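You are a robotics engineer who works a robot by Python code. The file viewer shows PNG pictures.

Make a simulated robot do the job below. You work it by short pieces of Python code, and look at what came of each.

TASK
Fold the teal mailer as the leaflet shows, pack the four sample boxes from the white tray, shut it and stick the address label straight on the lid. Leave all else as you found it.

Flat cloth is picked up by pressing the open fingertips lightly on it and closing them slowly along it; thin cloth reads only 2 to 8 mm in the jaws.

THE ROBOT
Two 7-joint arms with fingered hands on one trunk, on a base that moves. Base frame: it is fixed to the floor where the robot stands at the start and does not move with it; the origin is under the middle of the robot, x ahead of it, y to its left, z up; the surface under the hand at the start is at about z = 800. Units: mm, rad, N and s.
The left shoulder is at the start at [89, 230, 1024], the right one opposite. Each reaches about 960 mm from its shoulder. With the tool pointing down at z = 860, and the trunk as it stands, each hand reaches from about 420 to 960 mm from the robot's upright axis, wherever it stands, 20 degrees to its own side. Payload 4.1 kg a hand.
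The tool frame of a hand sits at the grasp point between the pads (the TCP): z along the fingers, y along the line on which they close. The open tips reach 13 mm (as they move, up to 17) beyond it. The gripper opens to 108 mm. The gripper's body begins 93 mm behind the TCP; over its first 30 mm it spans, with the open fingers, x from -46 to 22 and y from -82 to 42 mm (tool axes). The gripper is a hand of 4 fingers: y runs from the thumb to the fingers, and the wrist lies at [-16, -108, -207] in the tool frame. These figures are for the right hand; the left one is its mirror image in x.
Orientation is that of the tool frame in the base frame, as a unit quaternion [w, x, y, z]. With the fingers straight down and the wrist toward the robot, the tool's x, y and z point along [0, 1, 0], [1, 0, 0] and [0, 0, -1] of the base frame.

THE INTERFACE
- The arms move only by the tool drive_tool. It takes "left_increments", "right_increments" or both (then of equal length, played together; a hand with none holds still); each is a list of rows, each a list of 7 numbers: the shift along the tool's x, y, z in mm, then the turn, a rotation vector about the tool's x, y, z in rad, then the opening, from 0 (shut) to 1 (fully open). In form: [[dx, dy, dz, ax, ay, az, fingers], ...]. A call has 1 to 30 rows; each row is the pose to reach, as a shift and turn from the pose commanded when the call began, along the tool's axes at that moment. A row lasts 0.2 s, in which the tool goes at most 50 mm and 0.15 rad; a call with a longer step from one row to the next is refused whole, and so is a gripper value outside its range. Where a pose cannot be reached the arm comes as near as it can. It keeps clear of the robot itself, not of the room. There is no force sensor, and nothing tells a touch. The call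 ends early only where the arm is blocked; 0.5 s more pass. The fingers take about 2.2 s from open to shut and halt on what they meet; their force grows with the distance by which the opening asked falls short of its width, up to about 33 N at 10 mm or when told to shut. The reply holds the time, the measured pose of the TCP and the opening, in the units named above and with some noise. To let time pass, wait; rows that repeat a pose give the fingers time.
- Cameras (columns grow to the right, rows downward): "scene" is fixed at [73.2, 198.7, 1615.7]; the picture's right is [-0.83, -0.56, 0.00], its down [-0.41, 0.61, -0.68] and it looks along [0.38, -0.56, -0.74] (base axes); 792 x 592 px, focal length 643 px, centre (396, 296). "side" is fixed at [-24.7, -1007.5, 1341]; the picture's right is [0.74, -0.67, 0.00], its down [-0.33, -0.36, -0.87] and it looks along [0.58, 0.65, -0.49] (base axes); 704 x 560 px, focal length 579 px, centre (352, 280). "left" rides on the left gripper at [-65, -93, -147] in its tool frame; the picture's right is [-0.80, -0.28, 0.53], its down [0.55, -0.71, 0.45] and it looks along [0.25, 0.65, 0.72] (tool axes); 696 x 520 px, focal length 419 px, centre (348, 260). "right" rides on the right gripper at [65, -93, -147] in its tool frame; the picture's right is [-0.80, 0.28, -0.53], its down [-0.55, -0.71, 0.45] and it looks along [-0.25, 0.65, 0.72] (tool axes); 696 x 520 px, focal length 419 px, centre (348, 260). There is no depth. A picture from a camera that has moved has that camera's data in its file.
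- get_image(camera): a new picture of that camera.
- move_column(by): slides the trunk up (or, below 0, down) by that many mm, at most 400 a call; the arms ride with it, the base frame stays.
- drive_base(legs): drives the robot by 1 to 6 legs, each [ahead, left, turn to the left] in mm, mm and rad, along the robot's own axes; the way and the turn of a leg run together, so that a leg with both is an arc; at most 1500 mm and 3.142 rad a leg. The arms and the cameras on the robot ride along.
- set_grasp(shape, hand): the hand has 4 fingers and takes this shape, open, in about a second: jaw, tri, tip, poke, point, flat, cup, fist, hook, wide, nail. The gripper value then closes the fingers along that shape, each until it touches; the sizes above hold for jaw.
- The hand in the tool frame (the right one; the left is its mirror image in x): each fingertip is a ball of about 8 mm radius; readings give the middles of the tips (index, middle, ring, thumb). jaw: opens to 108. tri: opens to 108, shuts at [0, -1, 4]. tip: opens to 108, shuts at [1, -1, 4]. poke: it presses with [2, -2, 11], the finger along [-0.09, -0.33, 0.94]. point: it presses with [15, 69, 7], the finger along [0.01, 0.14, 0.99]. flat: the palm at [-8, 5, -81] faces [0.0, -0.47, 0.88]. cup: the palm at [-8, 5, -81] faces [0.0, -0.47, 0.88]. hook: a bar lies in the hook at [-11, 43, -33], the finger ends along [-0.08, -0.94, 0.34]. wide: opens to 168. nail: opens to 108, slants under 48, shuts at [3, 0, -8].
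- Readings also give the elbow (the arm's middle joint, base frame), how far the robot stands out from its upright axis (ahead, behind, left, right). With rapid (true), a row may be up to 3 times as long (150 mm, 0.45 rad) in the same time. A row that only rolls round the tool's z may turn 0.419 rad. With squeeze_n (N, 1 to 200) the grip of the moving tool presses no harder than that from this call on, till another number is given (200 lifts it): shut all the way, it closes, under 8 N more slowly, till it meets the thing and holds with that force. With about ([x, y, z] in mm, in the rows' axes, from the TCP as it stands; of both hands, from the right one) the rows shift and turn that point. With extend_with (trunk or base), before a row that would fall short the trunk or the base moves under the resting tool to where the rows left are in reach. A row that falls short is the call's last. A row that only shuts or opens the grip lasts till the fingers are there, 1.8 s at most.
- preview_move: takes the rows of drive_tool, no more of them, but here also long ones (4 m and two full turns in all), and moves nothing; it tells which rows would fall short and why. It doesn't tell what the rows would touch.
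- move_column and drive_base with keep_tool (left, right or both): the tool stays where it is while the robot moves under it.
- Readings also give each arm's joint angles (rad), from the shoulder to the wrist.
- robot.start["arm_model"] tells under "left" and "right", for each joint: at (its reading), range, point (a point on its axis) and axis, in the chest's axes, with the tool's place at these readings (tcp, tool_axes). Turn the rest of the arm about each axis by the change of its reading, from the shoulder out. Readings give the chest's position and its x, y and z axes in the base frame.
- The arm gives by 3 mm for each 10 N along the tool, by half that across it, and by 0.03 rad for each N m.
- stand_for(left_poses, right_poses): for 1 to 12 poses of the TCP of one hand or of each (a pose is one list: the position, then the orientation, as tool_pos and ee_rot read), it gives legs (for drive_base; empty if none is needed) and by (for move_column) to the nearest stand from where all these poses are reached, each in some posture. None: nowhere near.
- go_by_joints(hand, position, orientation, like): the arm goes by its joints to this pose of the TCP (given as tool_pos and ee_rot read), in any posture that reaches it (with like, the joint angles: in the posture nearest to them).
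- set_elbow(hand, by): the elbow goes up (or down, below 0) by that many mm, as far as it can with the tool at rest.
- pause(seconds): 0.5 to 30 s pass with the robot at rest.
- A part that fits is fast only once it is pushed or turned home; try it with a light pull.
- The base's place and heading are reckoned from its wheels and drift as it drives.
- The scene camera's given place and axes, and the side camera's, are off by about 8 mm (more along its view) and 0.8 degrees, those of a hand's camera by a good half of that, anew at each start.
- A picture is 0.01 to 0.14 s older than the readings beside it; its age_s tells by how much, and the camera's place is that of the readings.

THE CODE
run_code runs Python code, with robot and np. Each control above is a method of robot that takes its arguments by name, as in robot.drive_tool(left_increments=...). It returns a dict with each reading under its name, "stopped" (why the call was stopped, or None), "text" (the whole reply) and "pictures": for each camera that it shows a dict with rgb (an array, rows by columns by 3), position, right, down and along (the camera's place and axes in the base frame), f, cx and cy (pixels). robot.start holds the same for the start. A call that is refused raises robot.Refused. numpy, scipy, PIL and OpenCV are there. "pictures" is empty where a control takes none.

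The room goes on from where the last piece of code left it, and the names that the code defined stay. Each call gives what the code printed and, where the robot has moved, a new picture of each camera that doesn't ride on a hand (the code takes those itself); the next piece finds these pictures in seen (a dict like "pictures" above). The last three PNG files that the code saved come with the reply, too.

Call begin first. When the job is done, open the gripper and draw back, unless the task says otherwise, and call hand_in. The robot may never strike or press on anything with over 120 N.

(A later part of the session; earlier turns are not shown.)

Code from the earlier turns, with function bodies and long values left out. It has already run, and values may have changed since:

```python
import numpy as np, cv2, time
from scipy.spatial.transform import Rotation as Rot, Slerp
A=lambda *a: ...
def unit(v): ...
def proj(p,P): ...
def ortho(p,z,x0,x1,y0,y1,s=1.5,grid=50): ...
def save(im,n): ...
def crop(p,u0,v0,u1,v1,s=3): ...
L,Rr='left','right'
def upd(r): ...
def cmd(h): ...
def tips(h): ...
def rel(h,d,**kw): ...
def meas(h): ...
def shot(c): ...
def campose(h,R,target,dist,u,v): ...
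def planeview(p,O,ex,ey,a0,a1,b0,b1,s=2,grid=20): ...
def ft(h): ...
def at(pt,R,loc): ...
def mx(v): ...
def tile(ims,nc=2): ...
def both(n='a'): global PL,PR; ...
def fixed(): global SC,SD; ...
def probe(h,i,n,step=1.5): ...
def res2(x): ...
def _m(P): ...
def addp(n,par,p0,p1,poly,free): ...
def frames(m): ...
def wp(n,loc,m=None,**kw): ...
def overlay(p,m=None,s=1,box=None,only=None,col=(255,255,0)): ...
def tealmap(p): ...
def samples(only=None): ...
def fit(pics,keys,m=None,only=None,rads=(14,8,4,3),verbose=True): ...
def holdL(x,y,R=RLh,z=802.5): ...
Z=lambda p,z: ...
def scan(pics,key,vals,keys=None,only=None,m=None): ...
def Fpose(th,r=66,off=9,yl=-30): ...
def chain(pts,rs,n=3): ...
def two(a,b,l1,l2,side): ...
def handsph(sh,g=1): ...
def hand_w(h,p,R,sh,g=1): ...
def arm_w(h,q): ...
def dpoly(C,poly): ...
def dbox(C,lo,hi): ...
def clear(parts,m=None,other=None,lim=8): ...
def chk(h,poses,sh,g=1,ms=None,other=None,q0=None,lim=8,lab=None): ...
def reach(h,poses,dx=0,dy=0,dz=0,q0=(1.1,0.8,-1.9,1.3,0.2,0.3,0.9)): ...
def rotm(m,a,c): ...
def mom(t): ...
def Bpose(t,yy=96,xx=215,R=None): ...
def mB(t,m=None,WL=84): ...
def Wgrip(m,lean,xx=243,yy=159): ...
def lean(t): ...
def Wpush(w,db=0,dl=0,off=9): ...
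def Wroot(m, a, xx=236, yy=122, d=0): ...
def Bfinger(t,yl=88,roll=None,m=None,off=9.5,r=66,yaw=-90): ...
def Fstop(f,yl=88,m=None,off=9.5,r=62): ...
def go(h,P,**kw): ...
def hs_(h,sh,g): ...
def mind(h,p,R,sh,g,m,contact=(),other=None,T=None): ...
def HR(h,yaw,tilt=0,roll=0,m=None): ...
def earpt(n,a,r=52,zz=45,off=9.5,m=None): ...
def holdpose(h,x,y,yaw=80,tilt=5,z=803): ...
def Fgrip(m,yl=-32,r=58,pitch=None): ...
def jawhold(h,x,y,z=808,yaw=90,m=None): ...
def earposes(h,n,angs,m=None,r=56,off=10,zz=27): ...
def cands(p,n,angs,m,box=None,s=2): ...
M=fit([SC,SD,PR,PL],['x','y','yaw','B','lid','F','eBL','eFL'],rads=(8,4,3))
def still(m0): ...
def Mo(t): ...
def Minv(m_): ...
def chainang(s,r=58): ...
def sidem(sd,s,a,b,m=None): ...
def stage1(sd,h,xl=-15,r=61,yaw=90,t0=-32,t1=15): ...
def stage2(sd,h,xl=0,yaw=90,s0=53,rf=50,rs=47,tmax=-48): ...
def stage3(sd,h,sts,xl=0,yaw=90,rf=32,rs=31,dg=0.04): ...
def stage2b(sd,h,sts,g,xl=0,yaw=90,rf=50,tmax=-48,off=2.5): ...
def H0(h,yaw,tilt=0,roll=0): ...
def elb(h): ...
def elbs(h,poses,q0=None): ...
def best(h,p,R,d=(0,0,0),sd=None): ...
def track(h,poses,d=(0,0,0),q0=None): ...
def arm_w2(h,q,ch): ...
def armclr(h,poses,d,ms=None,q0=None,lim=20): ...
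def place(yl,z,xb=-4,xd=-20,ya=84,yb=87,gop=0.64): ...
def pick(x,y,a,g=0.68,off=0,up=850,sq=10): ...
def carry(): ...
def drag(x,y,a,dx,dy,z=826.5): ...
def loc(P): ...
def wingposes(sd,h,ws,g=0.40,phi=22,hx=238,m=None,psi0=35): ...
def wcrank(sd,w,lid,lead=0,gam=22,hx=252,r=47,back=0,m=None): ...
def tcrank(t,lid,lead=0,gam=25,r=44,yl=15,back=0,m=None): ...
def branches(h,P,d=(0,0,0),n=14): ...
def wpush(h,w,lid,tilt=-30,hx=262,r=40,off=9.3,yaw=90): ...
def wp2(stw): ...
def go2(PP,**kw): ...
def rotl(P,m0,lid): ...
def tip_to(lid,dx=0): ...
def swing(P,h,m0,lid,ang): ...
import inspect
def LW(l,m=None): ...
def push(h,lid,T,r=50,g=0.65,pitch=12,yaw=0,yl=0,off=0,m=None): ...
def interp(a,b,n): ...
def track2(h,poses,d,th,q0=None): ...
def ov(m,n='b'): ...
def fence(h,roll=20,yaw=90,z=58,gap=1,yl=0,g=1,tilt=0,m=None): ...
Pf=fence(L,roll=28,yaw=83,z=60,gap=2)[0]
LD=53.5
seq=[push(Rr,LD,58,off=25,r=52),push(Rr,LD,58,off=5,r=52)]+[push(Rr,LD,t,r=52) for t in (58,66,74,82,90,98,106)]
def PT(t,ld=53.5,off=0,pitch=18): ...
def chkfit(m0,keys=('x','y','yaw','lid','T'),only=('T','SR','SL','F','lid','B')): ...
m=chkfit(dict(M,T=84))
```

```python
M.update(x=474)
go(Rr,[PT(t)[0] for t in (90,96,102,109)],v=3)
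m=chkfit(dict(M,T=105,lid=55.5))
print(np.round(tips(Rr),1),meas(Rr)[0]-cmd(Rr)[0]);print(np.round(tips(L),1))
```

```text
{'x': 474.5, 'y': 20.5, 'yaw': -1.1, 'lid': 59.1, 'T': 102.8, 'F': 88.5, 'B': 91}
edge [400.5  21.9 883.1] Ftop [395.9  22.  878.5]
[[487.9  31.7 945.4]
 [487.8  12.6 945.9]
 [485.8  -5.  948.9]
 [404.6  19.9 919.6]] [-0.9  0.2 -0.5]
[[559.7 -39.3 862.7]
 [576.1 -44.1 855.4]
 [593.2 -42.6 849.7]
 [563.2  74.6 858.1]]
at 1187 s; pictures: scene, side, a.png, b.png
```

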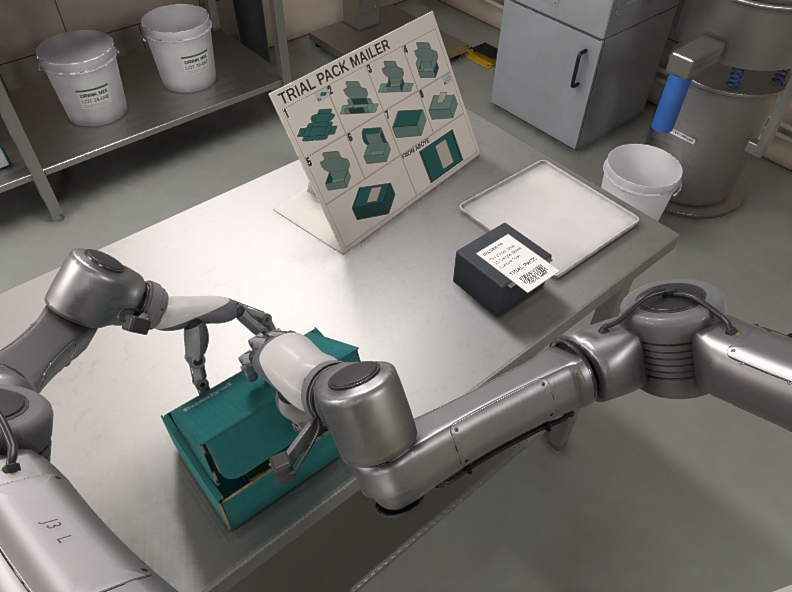

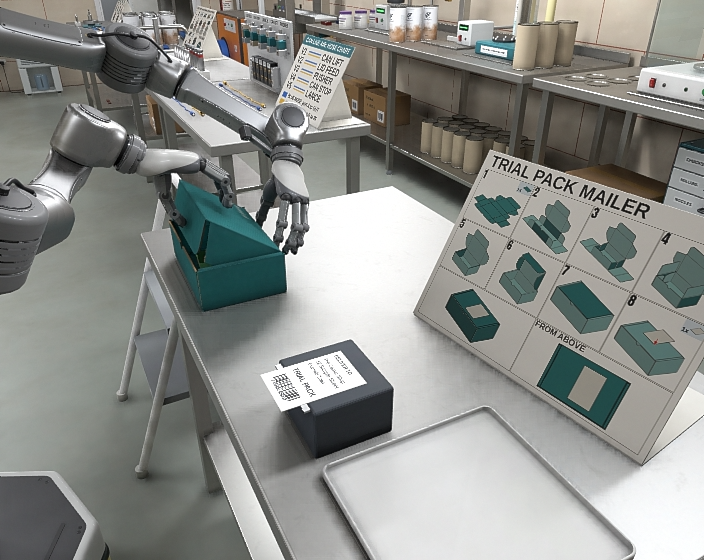

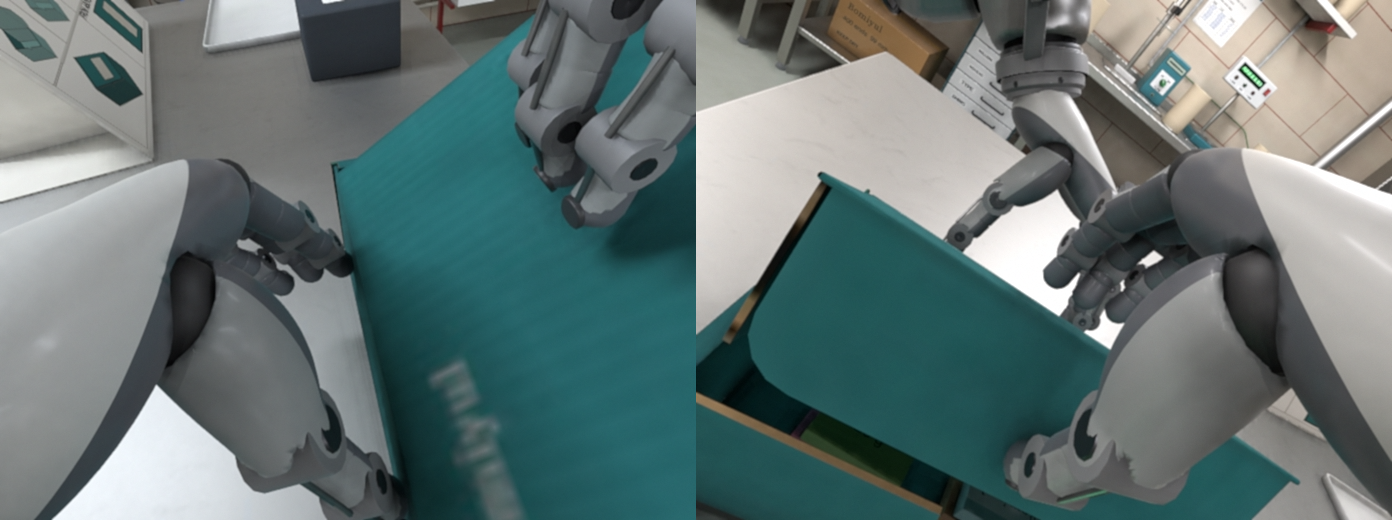

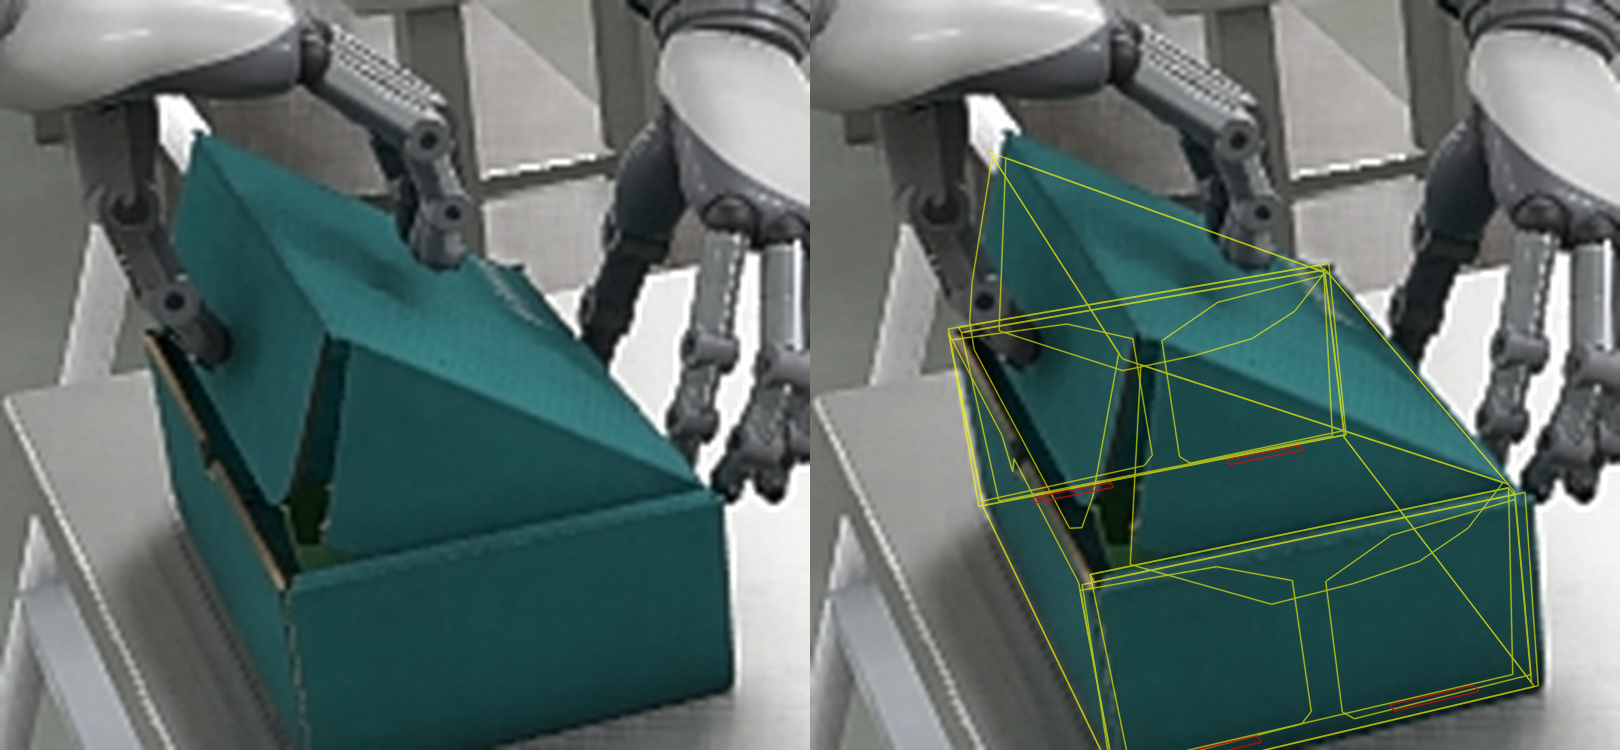

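```python
m=fit([SC,SD,PL,PR],['x','yaw','lid','T'],dict(M,T=104,lid=55),only=['T','SR','SL','F'],rads=(5,3,3))
print('edge',np.round(wp('T',(374.5,0,0),m),1),'Ftop',np.round(wp('F',(-155,0,0),m),1))
save(overlay(PR,m,2),'c')
def rotabout(P,c,axis,deg):
    D=Rot.from_rotvec(unit(A(axis))*np.radians(deg)).as_matrix()
    return (A(c)+D@(P[0]-A(c)),D@P[1],None)
ey=LW((0,1,0),m)-LW((0,0,0),m)
Hh=wp('lid',(155,0,0),m); Rl,tl=frames(m)['lid']
tp=tips(Rr); print('finger gap',[round(-(t-tl)@Rl[:,2]-9.5,1) for t in tp[:3]])
```

```text
{'x': 474.4, 'yaw': -1.1, 'lid': 58.8, 'T': 102.7} n [53, 90, 12, 15] med 0.51
edge [400.4  20.2 884.1] Ftop [395.9  20.3 878.5]
finger gap [np.float64(17.1), np.float64(17.7), np.float64(19.5)]
at 1187 s; pictures: c.png
```

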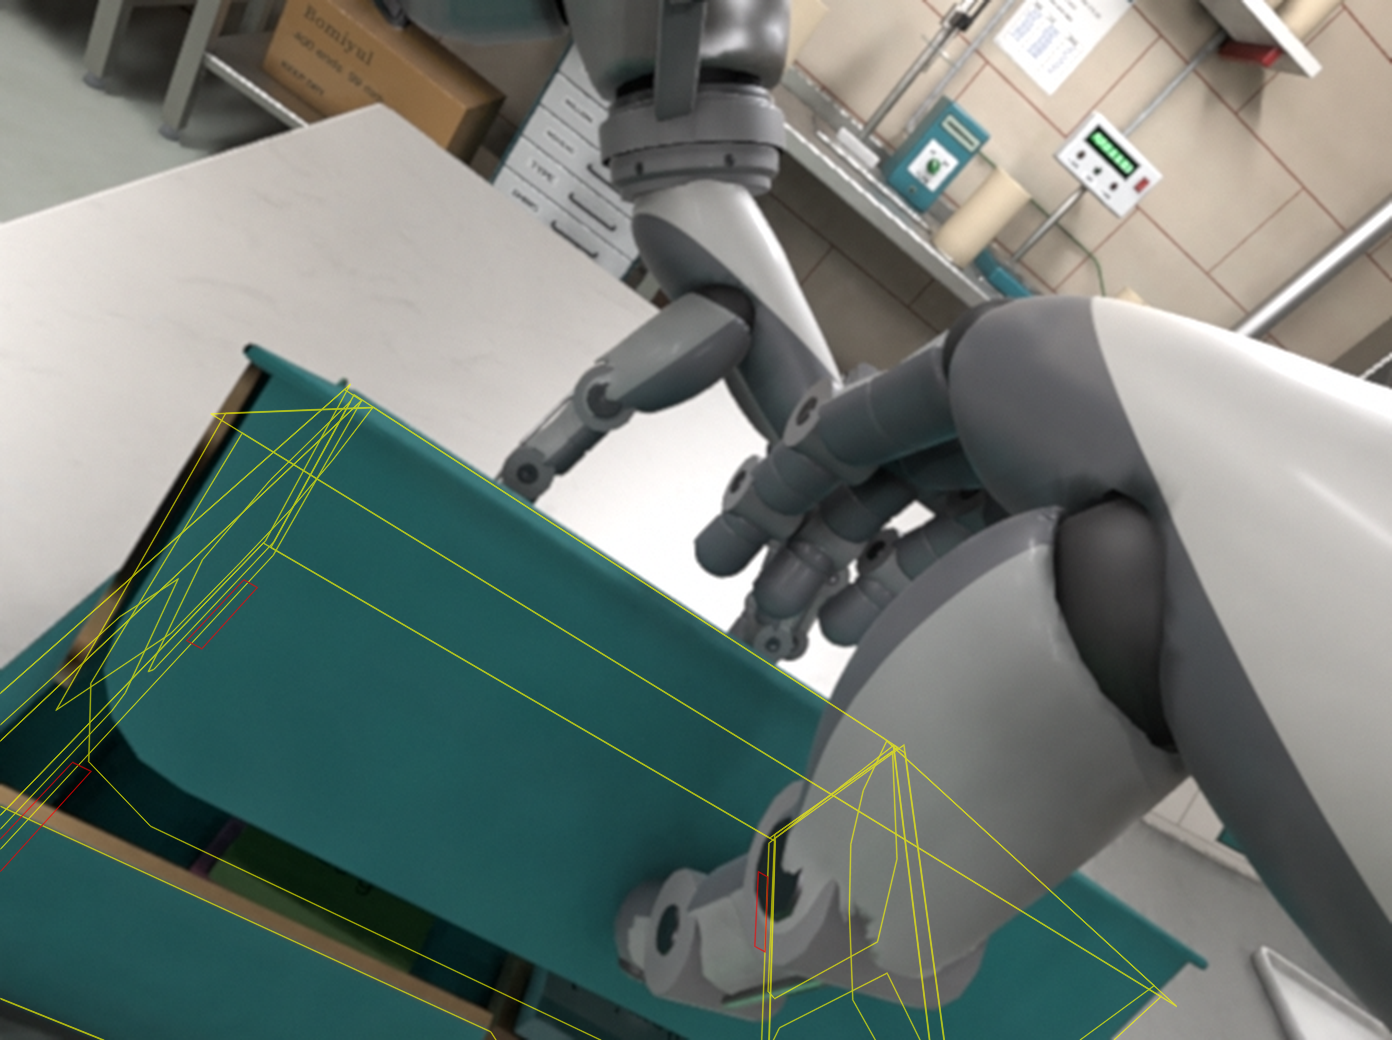

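```python
m=dict(M,x=474.5,yaw=-1.2,lid=55.2,T=106)
print('edge',np.round(wp('T',(374.5,0,0),m),1),'Ftop',np.round(wp('F',(-155,0,0),m),1))
u2,v2=proj(SD,A(m['x'],m['y'],890))[:2]
b=(int(u2-70),int(v2-52),int(u2+69),int(v2+52))
save(tile([overlay(PR,m,1,only=['T','F']),overlay(SD,m,5,b,only=['T','F'])]),'c')
Hh=wp('lid',(155,0,0),m); Rl,tl=frames(m)['lid']
tp=tips(Rr); print('finger gap',[round(-(t-tl)@Rl[:,2]-9.5,1) for t in tp[:3]])
```

```text
edge [405.1  20.3 892. ] Ftop [396.   20.4 878.5]
finger gap [np.float64(11.6), np.float64(12.1), np.float64(13.8)]
at 1187 s; pictures: c.png
```

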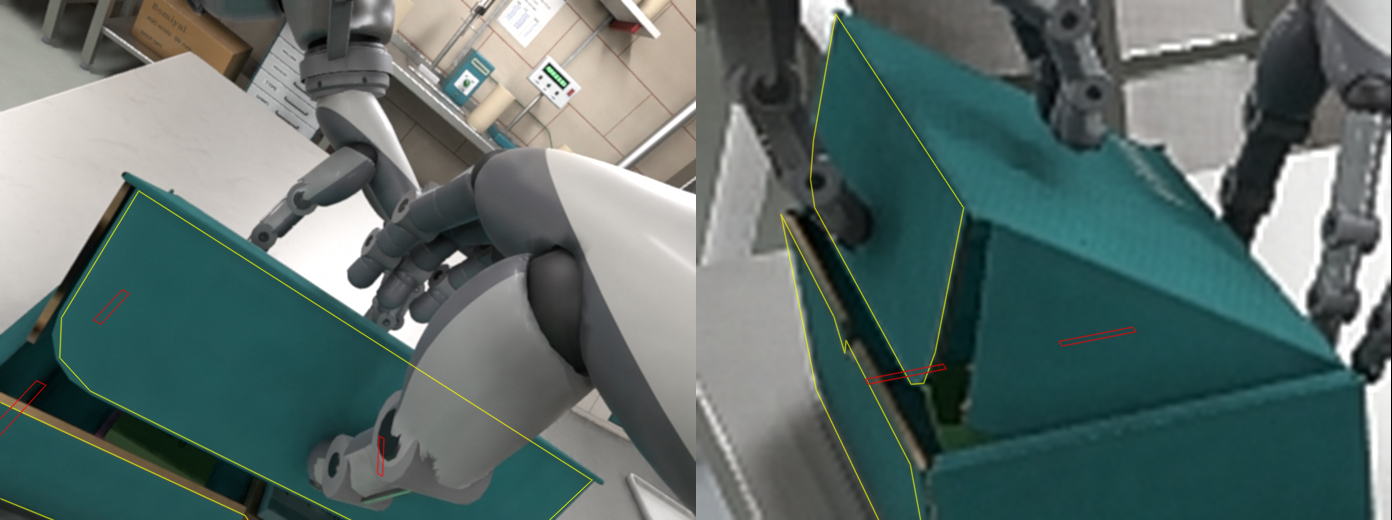

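```python
M.update(m)
ey=LW((0,1,0))-LW((0,0,0))
P=cmd(Rr)[:2]; th=tips(Rr)[3]
P1=rotabout(P,th,ey,7)
seq=[P1]+[rotabout(P1,Hh,ey,-a) for a in (3,6,8,10)]
print(track(Rr,seq))
go(Rr,seq,v=4,w=0.04)
fixed(); both('a')
m=dict(M,lid=64.5,T=106)
save(tile([crop(SD,*b,5),overlay(SD,m,5,b,only=['T','F'])]),'b')
print(np.round(tips(Rr),1),meas(Rr)[0]-cmd(Rr)[0]);print(np.round(tips(L),1))
```

```text
(['0.51', '0.51', '0.52', '0.52', '0.52'], array([ 1.1,  0.1, -1.5,  1.7, -0. , -1.4,  1.6]))
[[481.   32.4 923.5]
 [480.8  13.3 924. ]
 [478.6  -4.2 927. ]
 [399.2  21.  893.2]] [-1.4  1.  -1.1]
[[558.9 -37.  862.8]
 [575.8 -43.9 855.1]
 [592.9 -42.3 849.4]
 [563.   74.8 857.8]]
at 1193 s; pictures: scene, side, a.png, b.png
```

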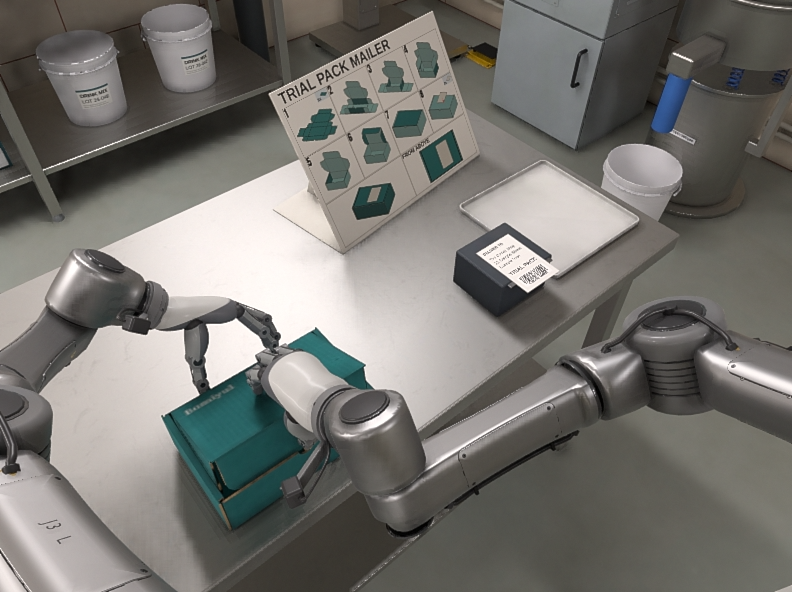

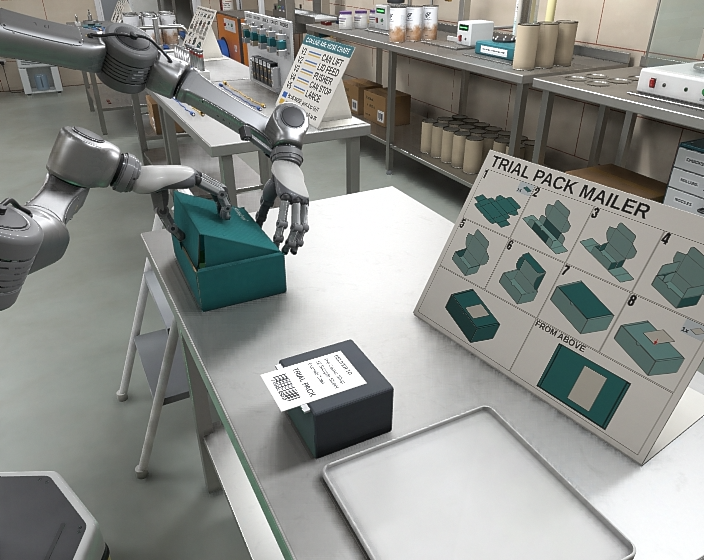

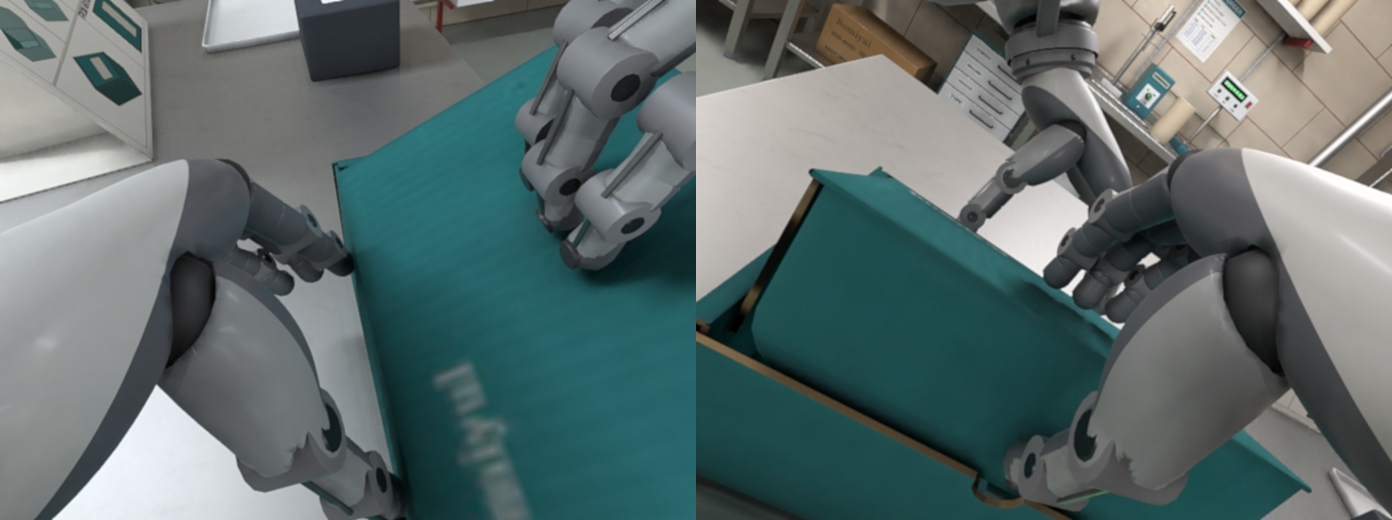

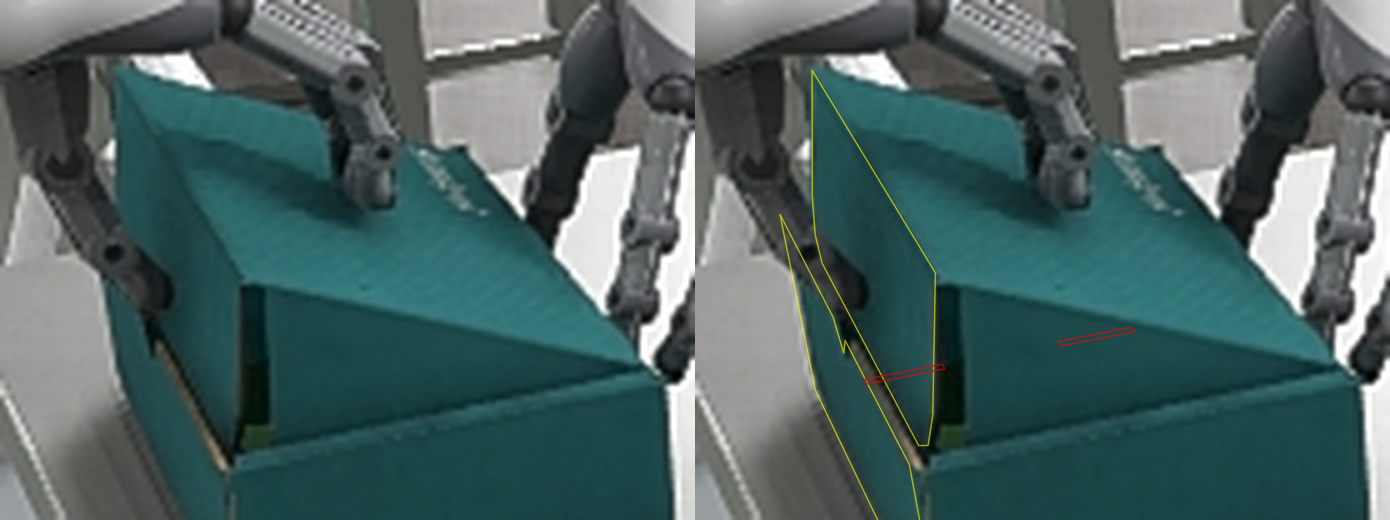

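```python
def lidp(lid,s,g,pitch,yl=-7,dz=0,h=Rr):
    m2=dict(M,lid=lid);c=wp('lid',(155+s,yl,-9.5-dz),m2);R=HR(h,0,-pitch,0,m2)
    return (at(c,R,(-10,7.5+54*g,4)),R,g),m2
tp=tips(Rr); Rl,tl=frames(dict(M,lid=65.5))['lid']; print(np.round(Rl.T@(tp[1]-tl),1), np.round(meas(Rr)[1][:,1],3))
s0=(Rl.T@(tp[1]-tl))[0]-155
print(np.round(lidp(66,s0,0.65,19)[0][0]-cmd(Rr)[0],1))
seq=[lidp(67.5,s0,0.65,18),lidp(68,s0,0.8,16),lidp(68.5,s0,0.9,14),lidp(74,s0,0.9,12),lidp(80,s0,0.9,10)]
for s_ in seq: s_[1]['T']=100
print(chk(Rr,[s[0] for s in seq],'jaw',0.9,[s[1] for s in seq]))
```

```text
[236.2  -5.3 -14.3] [ 0.9 -0.   0.4]
[-3.  -1.2 -4.4]
0 ik0 mg0.53 t/T:-2 m/lid:1 i/lid:1 r/lid:4 t/F:7
1 ik0 mg0.53 m/lid:1 i/lid:1 r/lid:4
2 ik0 mg0.53 i/lid:1 m/lid:1 r/lid:4
3 ik0 mg0.53 m/lid:1 i/lid:1 r/lid:4
4 ik0 mg0.52 m/lid:1 i/lid:1 r/lid:4
[ 1.1  0.1 -1.5  1.7  0.2 -1.4  1.5]
at 1193 s; pictures: none, as the robot has not moved
```

```python
go(Rr,[seq[0][0]],v=3,w=0.04)
go(Rr,[s[0] for s in seq[1:3]],v=3,w=0.04)
go(Rr,[s[0] for s in seq[3:]],v=4,w=0.04)
fixed(); both('a')
m=dict(M,lid=79,T=97)
save(tile([crop(SD,*b,5),overlay(SD,m,5,b,only=['T','F'])]),'b')
print(np.round(tips(Rr),1),meas(Rr)[0]-cmd(Rr)[0]);print(np.round(tips(L),1))
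```

```text
[[471.2  30.8 900.4]
 [472.5  11.1 902.2]
 [469.3  -6.8 904.3]
 [360.8  17.  882. ]] [-0.2 -0.4  0.5]
[[558.2 -44.  863.4]
 [575.  -42.8 855.2]
 [592.1 -41.2 849.5]
 [560.8  78.6 857.6]]
at 1199 s; pictures: scene, side, a.png, b.png
```

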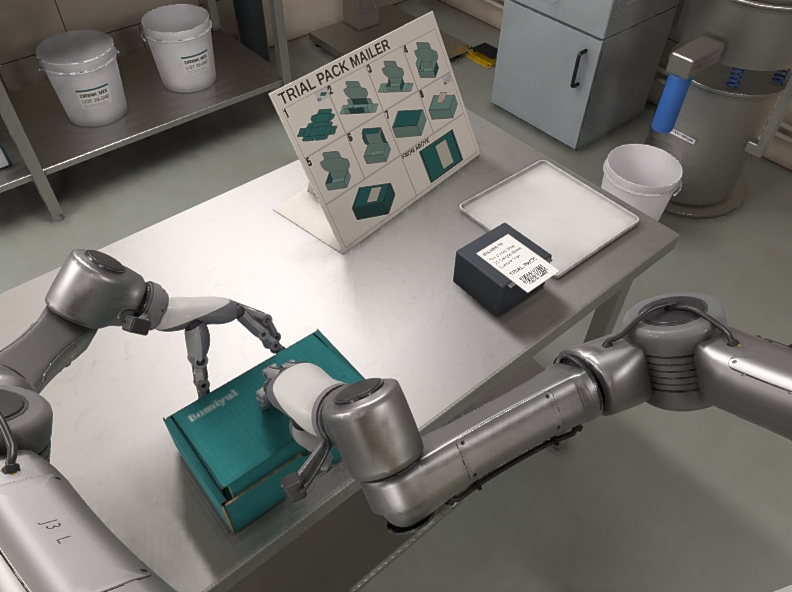

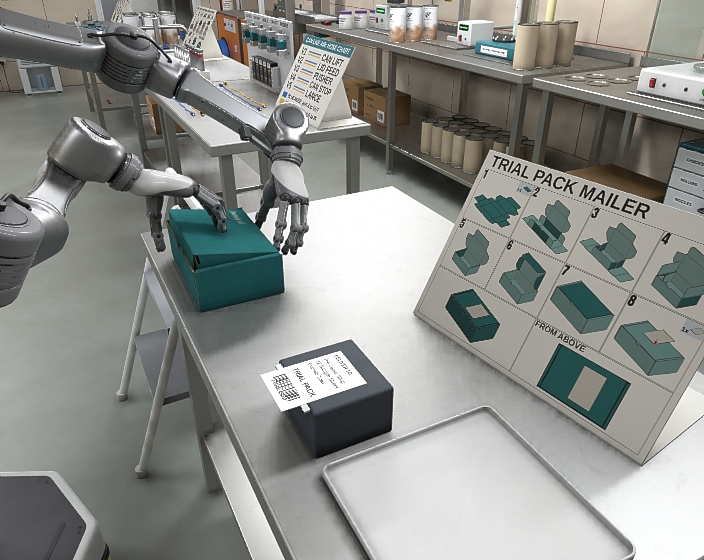

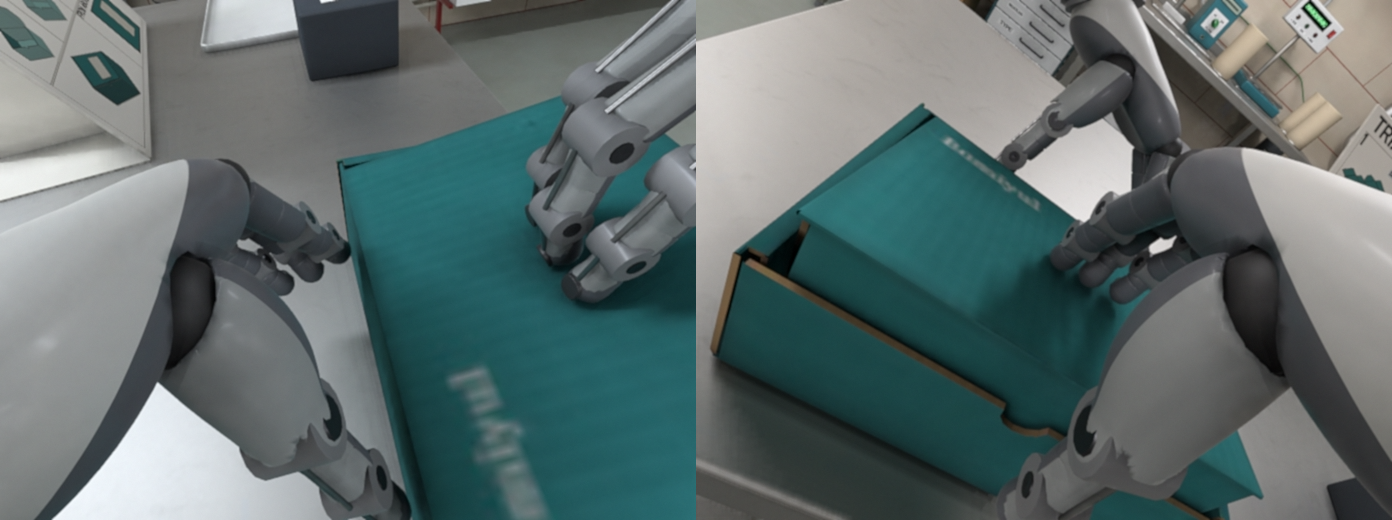

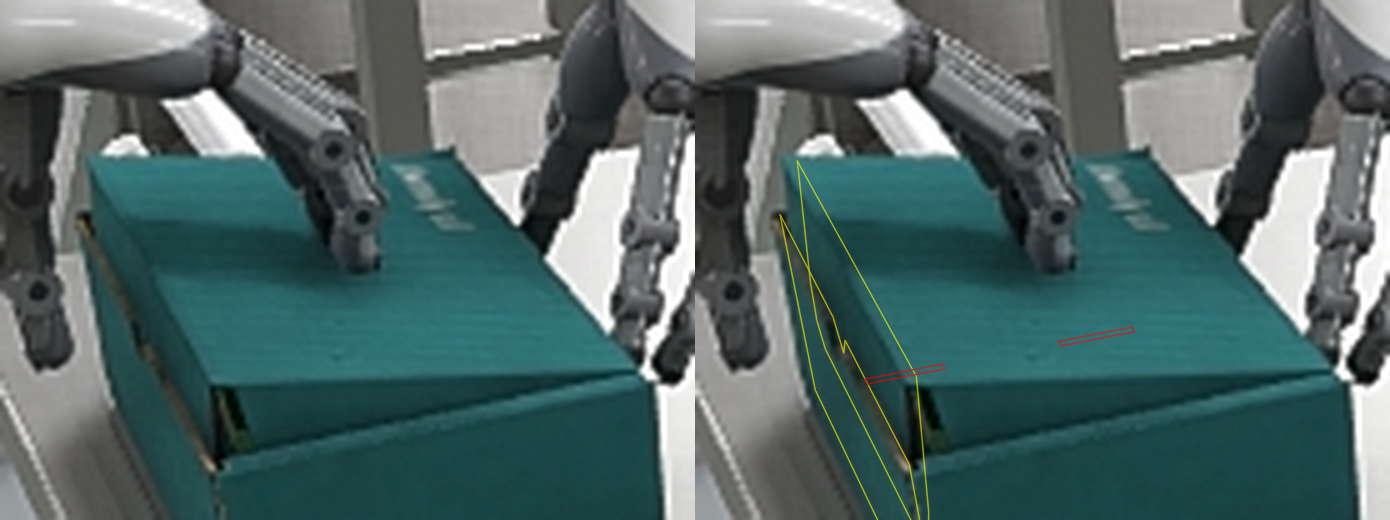

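```python
go(Rr,[lidp(l,s0,0.9,8)[0] for l in (85,89,91)],v=3,w=0.04)
print(np.round(tips(Rr),1),meas(Rr)[0]-cmd(Rr)[0])
fixed(); both('a')
m=dict(M,x=471.5,lid=89,T=90)
save(tile([crop(SD,*b,5),overlay(SD,m,5,b,only=['lid','F'])]),'b')
```

```text
[[469.5  30.8 886.5]
 [468.   11.6 885.7]
 [467.5  -6.4 889.2]
 [358.1  17.3 871.1]] [ 0.6 -0.1  1. ]
at 1201 s; pictures: scene, side, a.png, b.png
```

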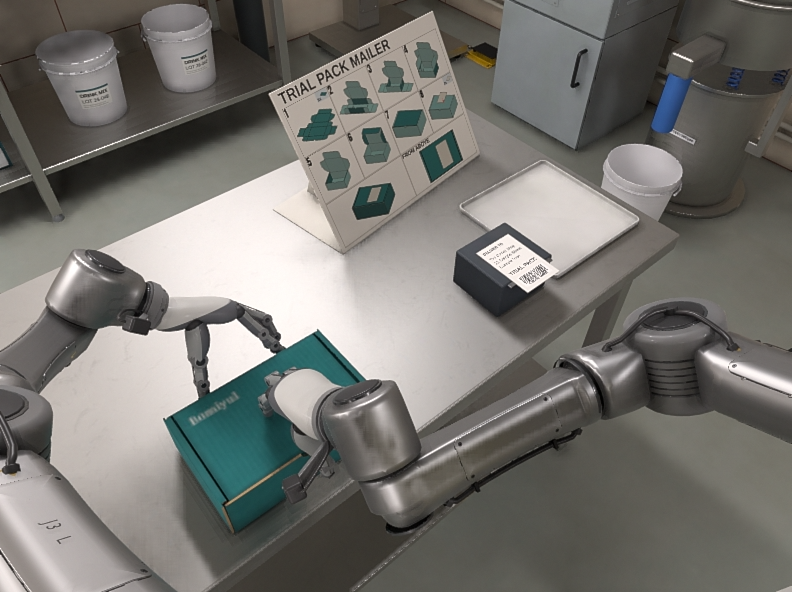

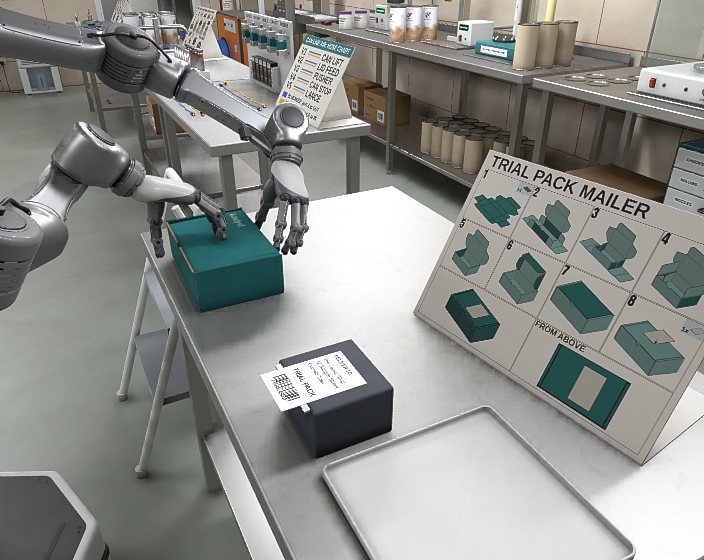

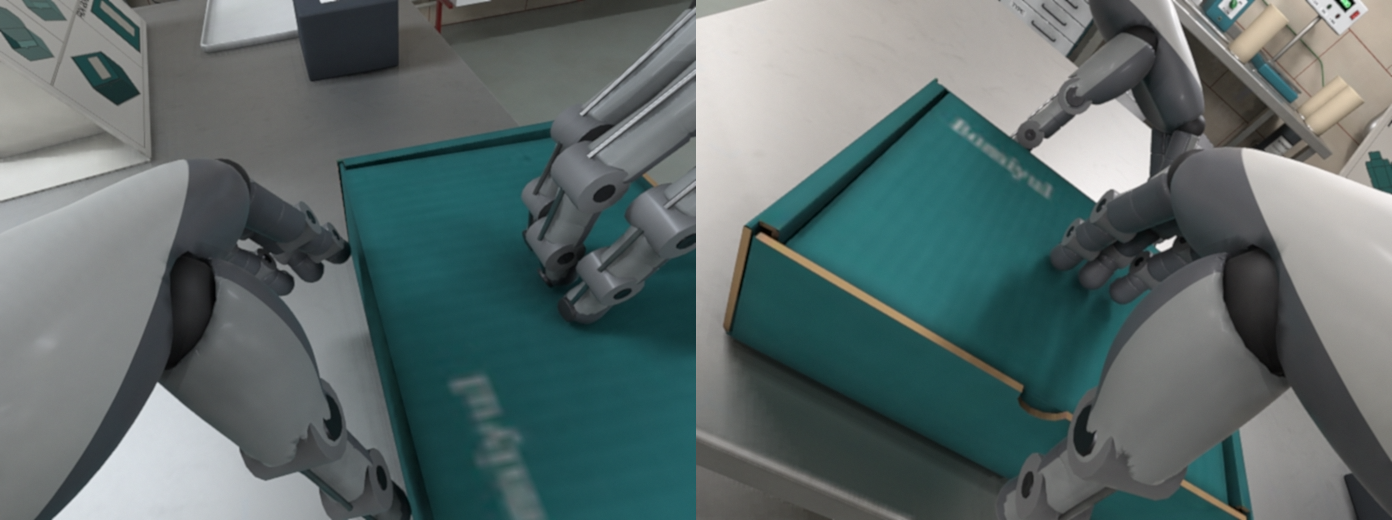

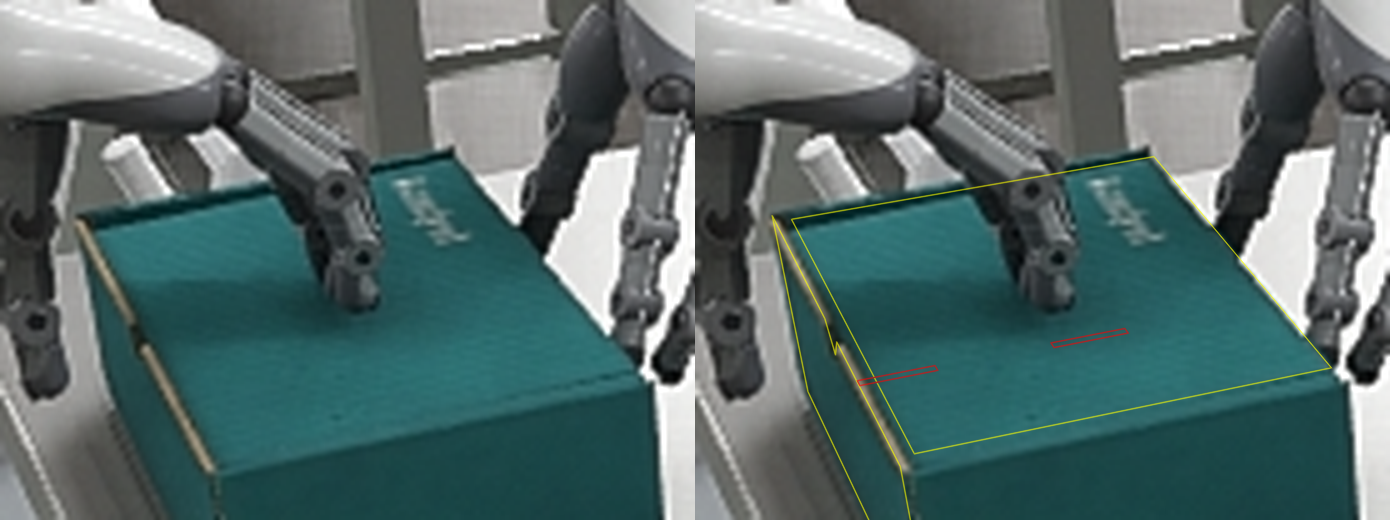

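```python
rel(Rr,(0,0,-1.5),v=2); print(np.round(tips(Rr),1),meas(Rr)[0]-cmd(Rr)[0])
upd(robot.pause(seconds=4))
rel(Rr,(0,0,12),v=3); rel(Rr,(0,0,40),v=10)
rel(L,(15,0,5),v=6); rel(L,(0,0,70),v=15)
upd(robot.pause(seconds=2))
fixed(); both('a')
save(tile([crop(SD,*b,5),overlay(SD,m,5,b,only=['lid','F'])]),'b')
```

```text
[[468.9  31.4 887.1]
 [468.8  12.1 886.5]
 [466.9  -5.8 889.8]
 [357.7  17.8 871.1]] [0.  0.5 2.8]
at 1212 s; pictures: scene, side, a.png, b.png
```

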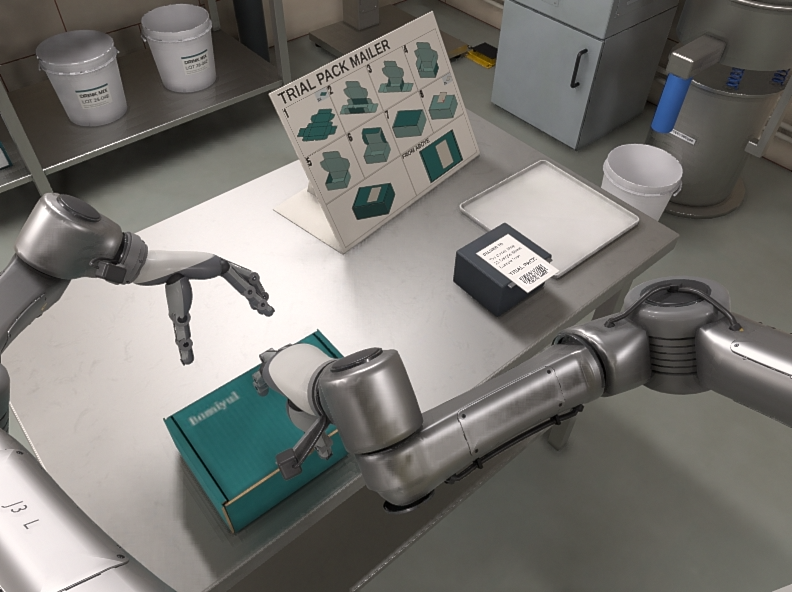

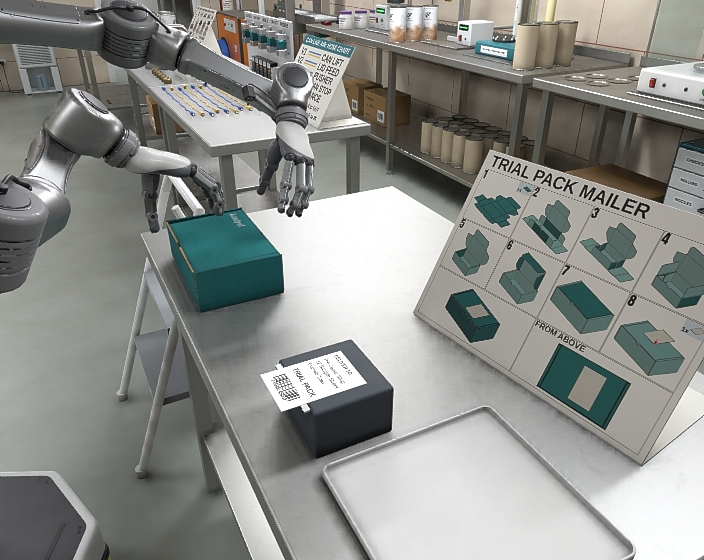

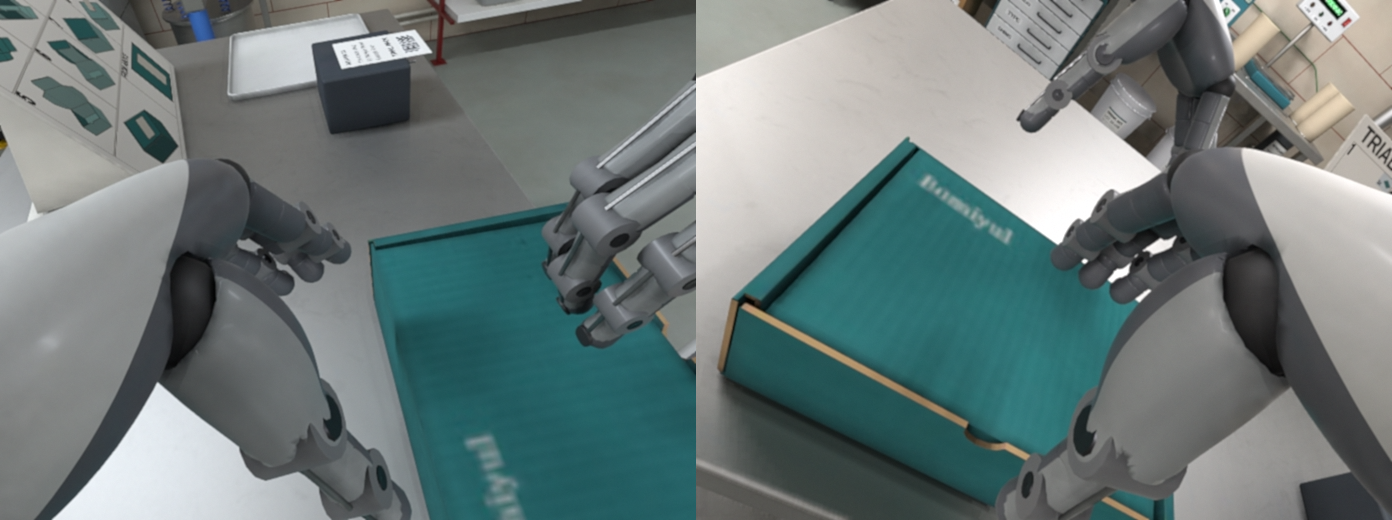

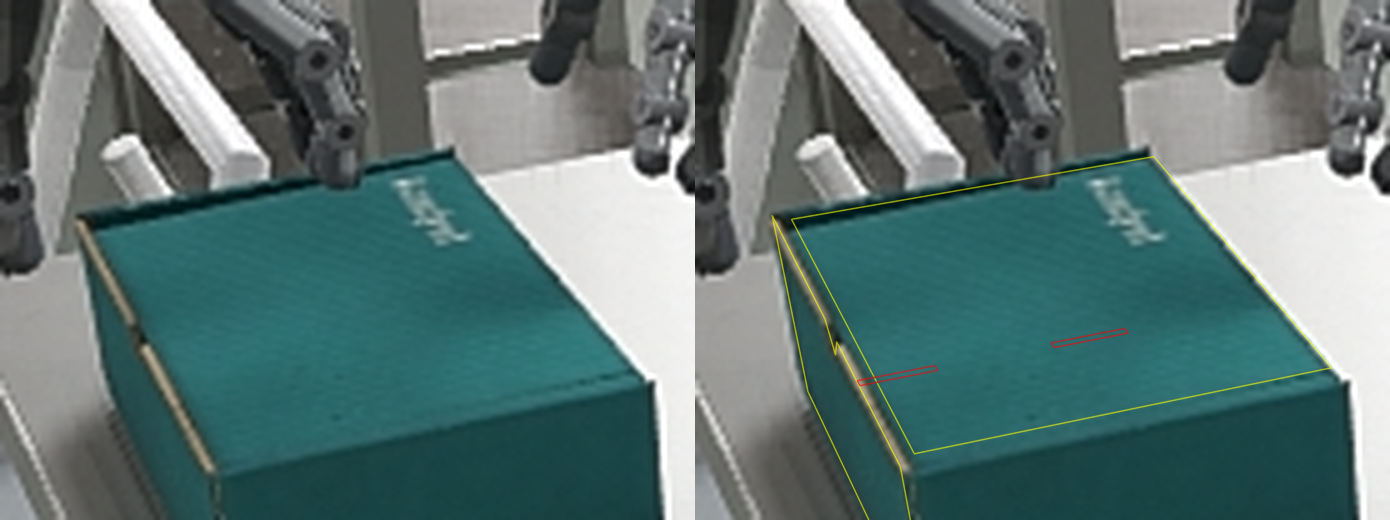

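```python
pl,Rl_=cmd(L)[:2]
go(L,[(pl+A(-30,60,100),Rl_,None),(A(420,260,1080),H0(L,60,0),None)],v=30)
go(Rr,[(cmd(Rr)[0]+A(0,-20,70),cmd(Rr)[1],None)],v=25)
fixed()
save(tile([crop(SD,420,150,704,470,3),crop(SD,240,320,420,480,6)]),'b')
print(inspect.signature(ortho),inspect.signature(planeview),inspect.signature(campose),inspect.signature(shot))
```

```text
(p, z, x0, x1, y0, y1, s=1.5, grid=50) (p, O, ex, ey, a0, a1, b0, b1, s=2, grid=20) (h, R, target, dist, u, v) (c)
at 1216 s; pictures: scene, side
```

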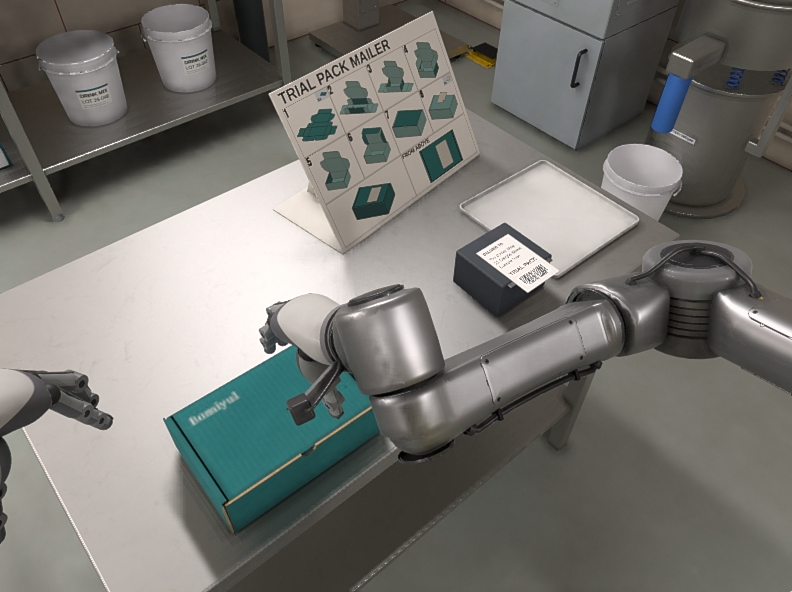

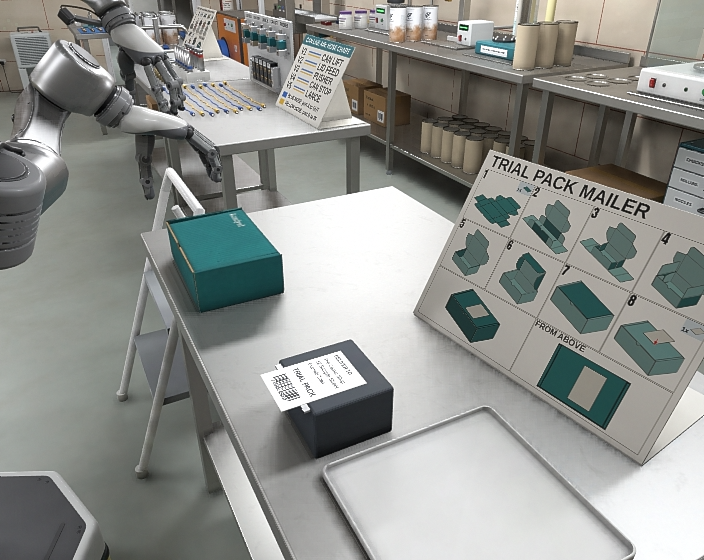

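```python
save(crop(SD,420,150,704,470,4),'a')
save(tile([crop(SD,250,330,410,470,5),crop(SC,425,200,585,340,5)]),'b')
```

```text
at 1216 s; pictures: a.png, b.png
```

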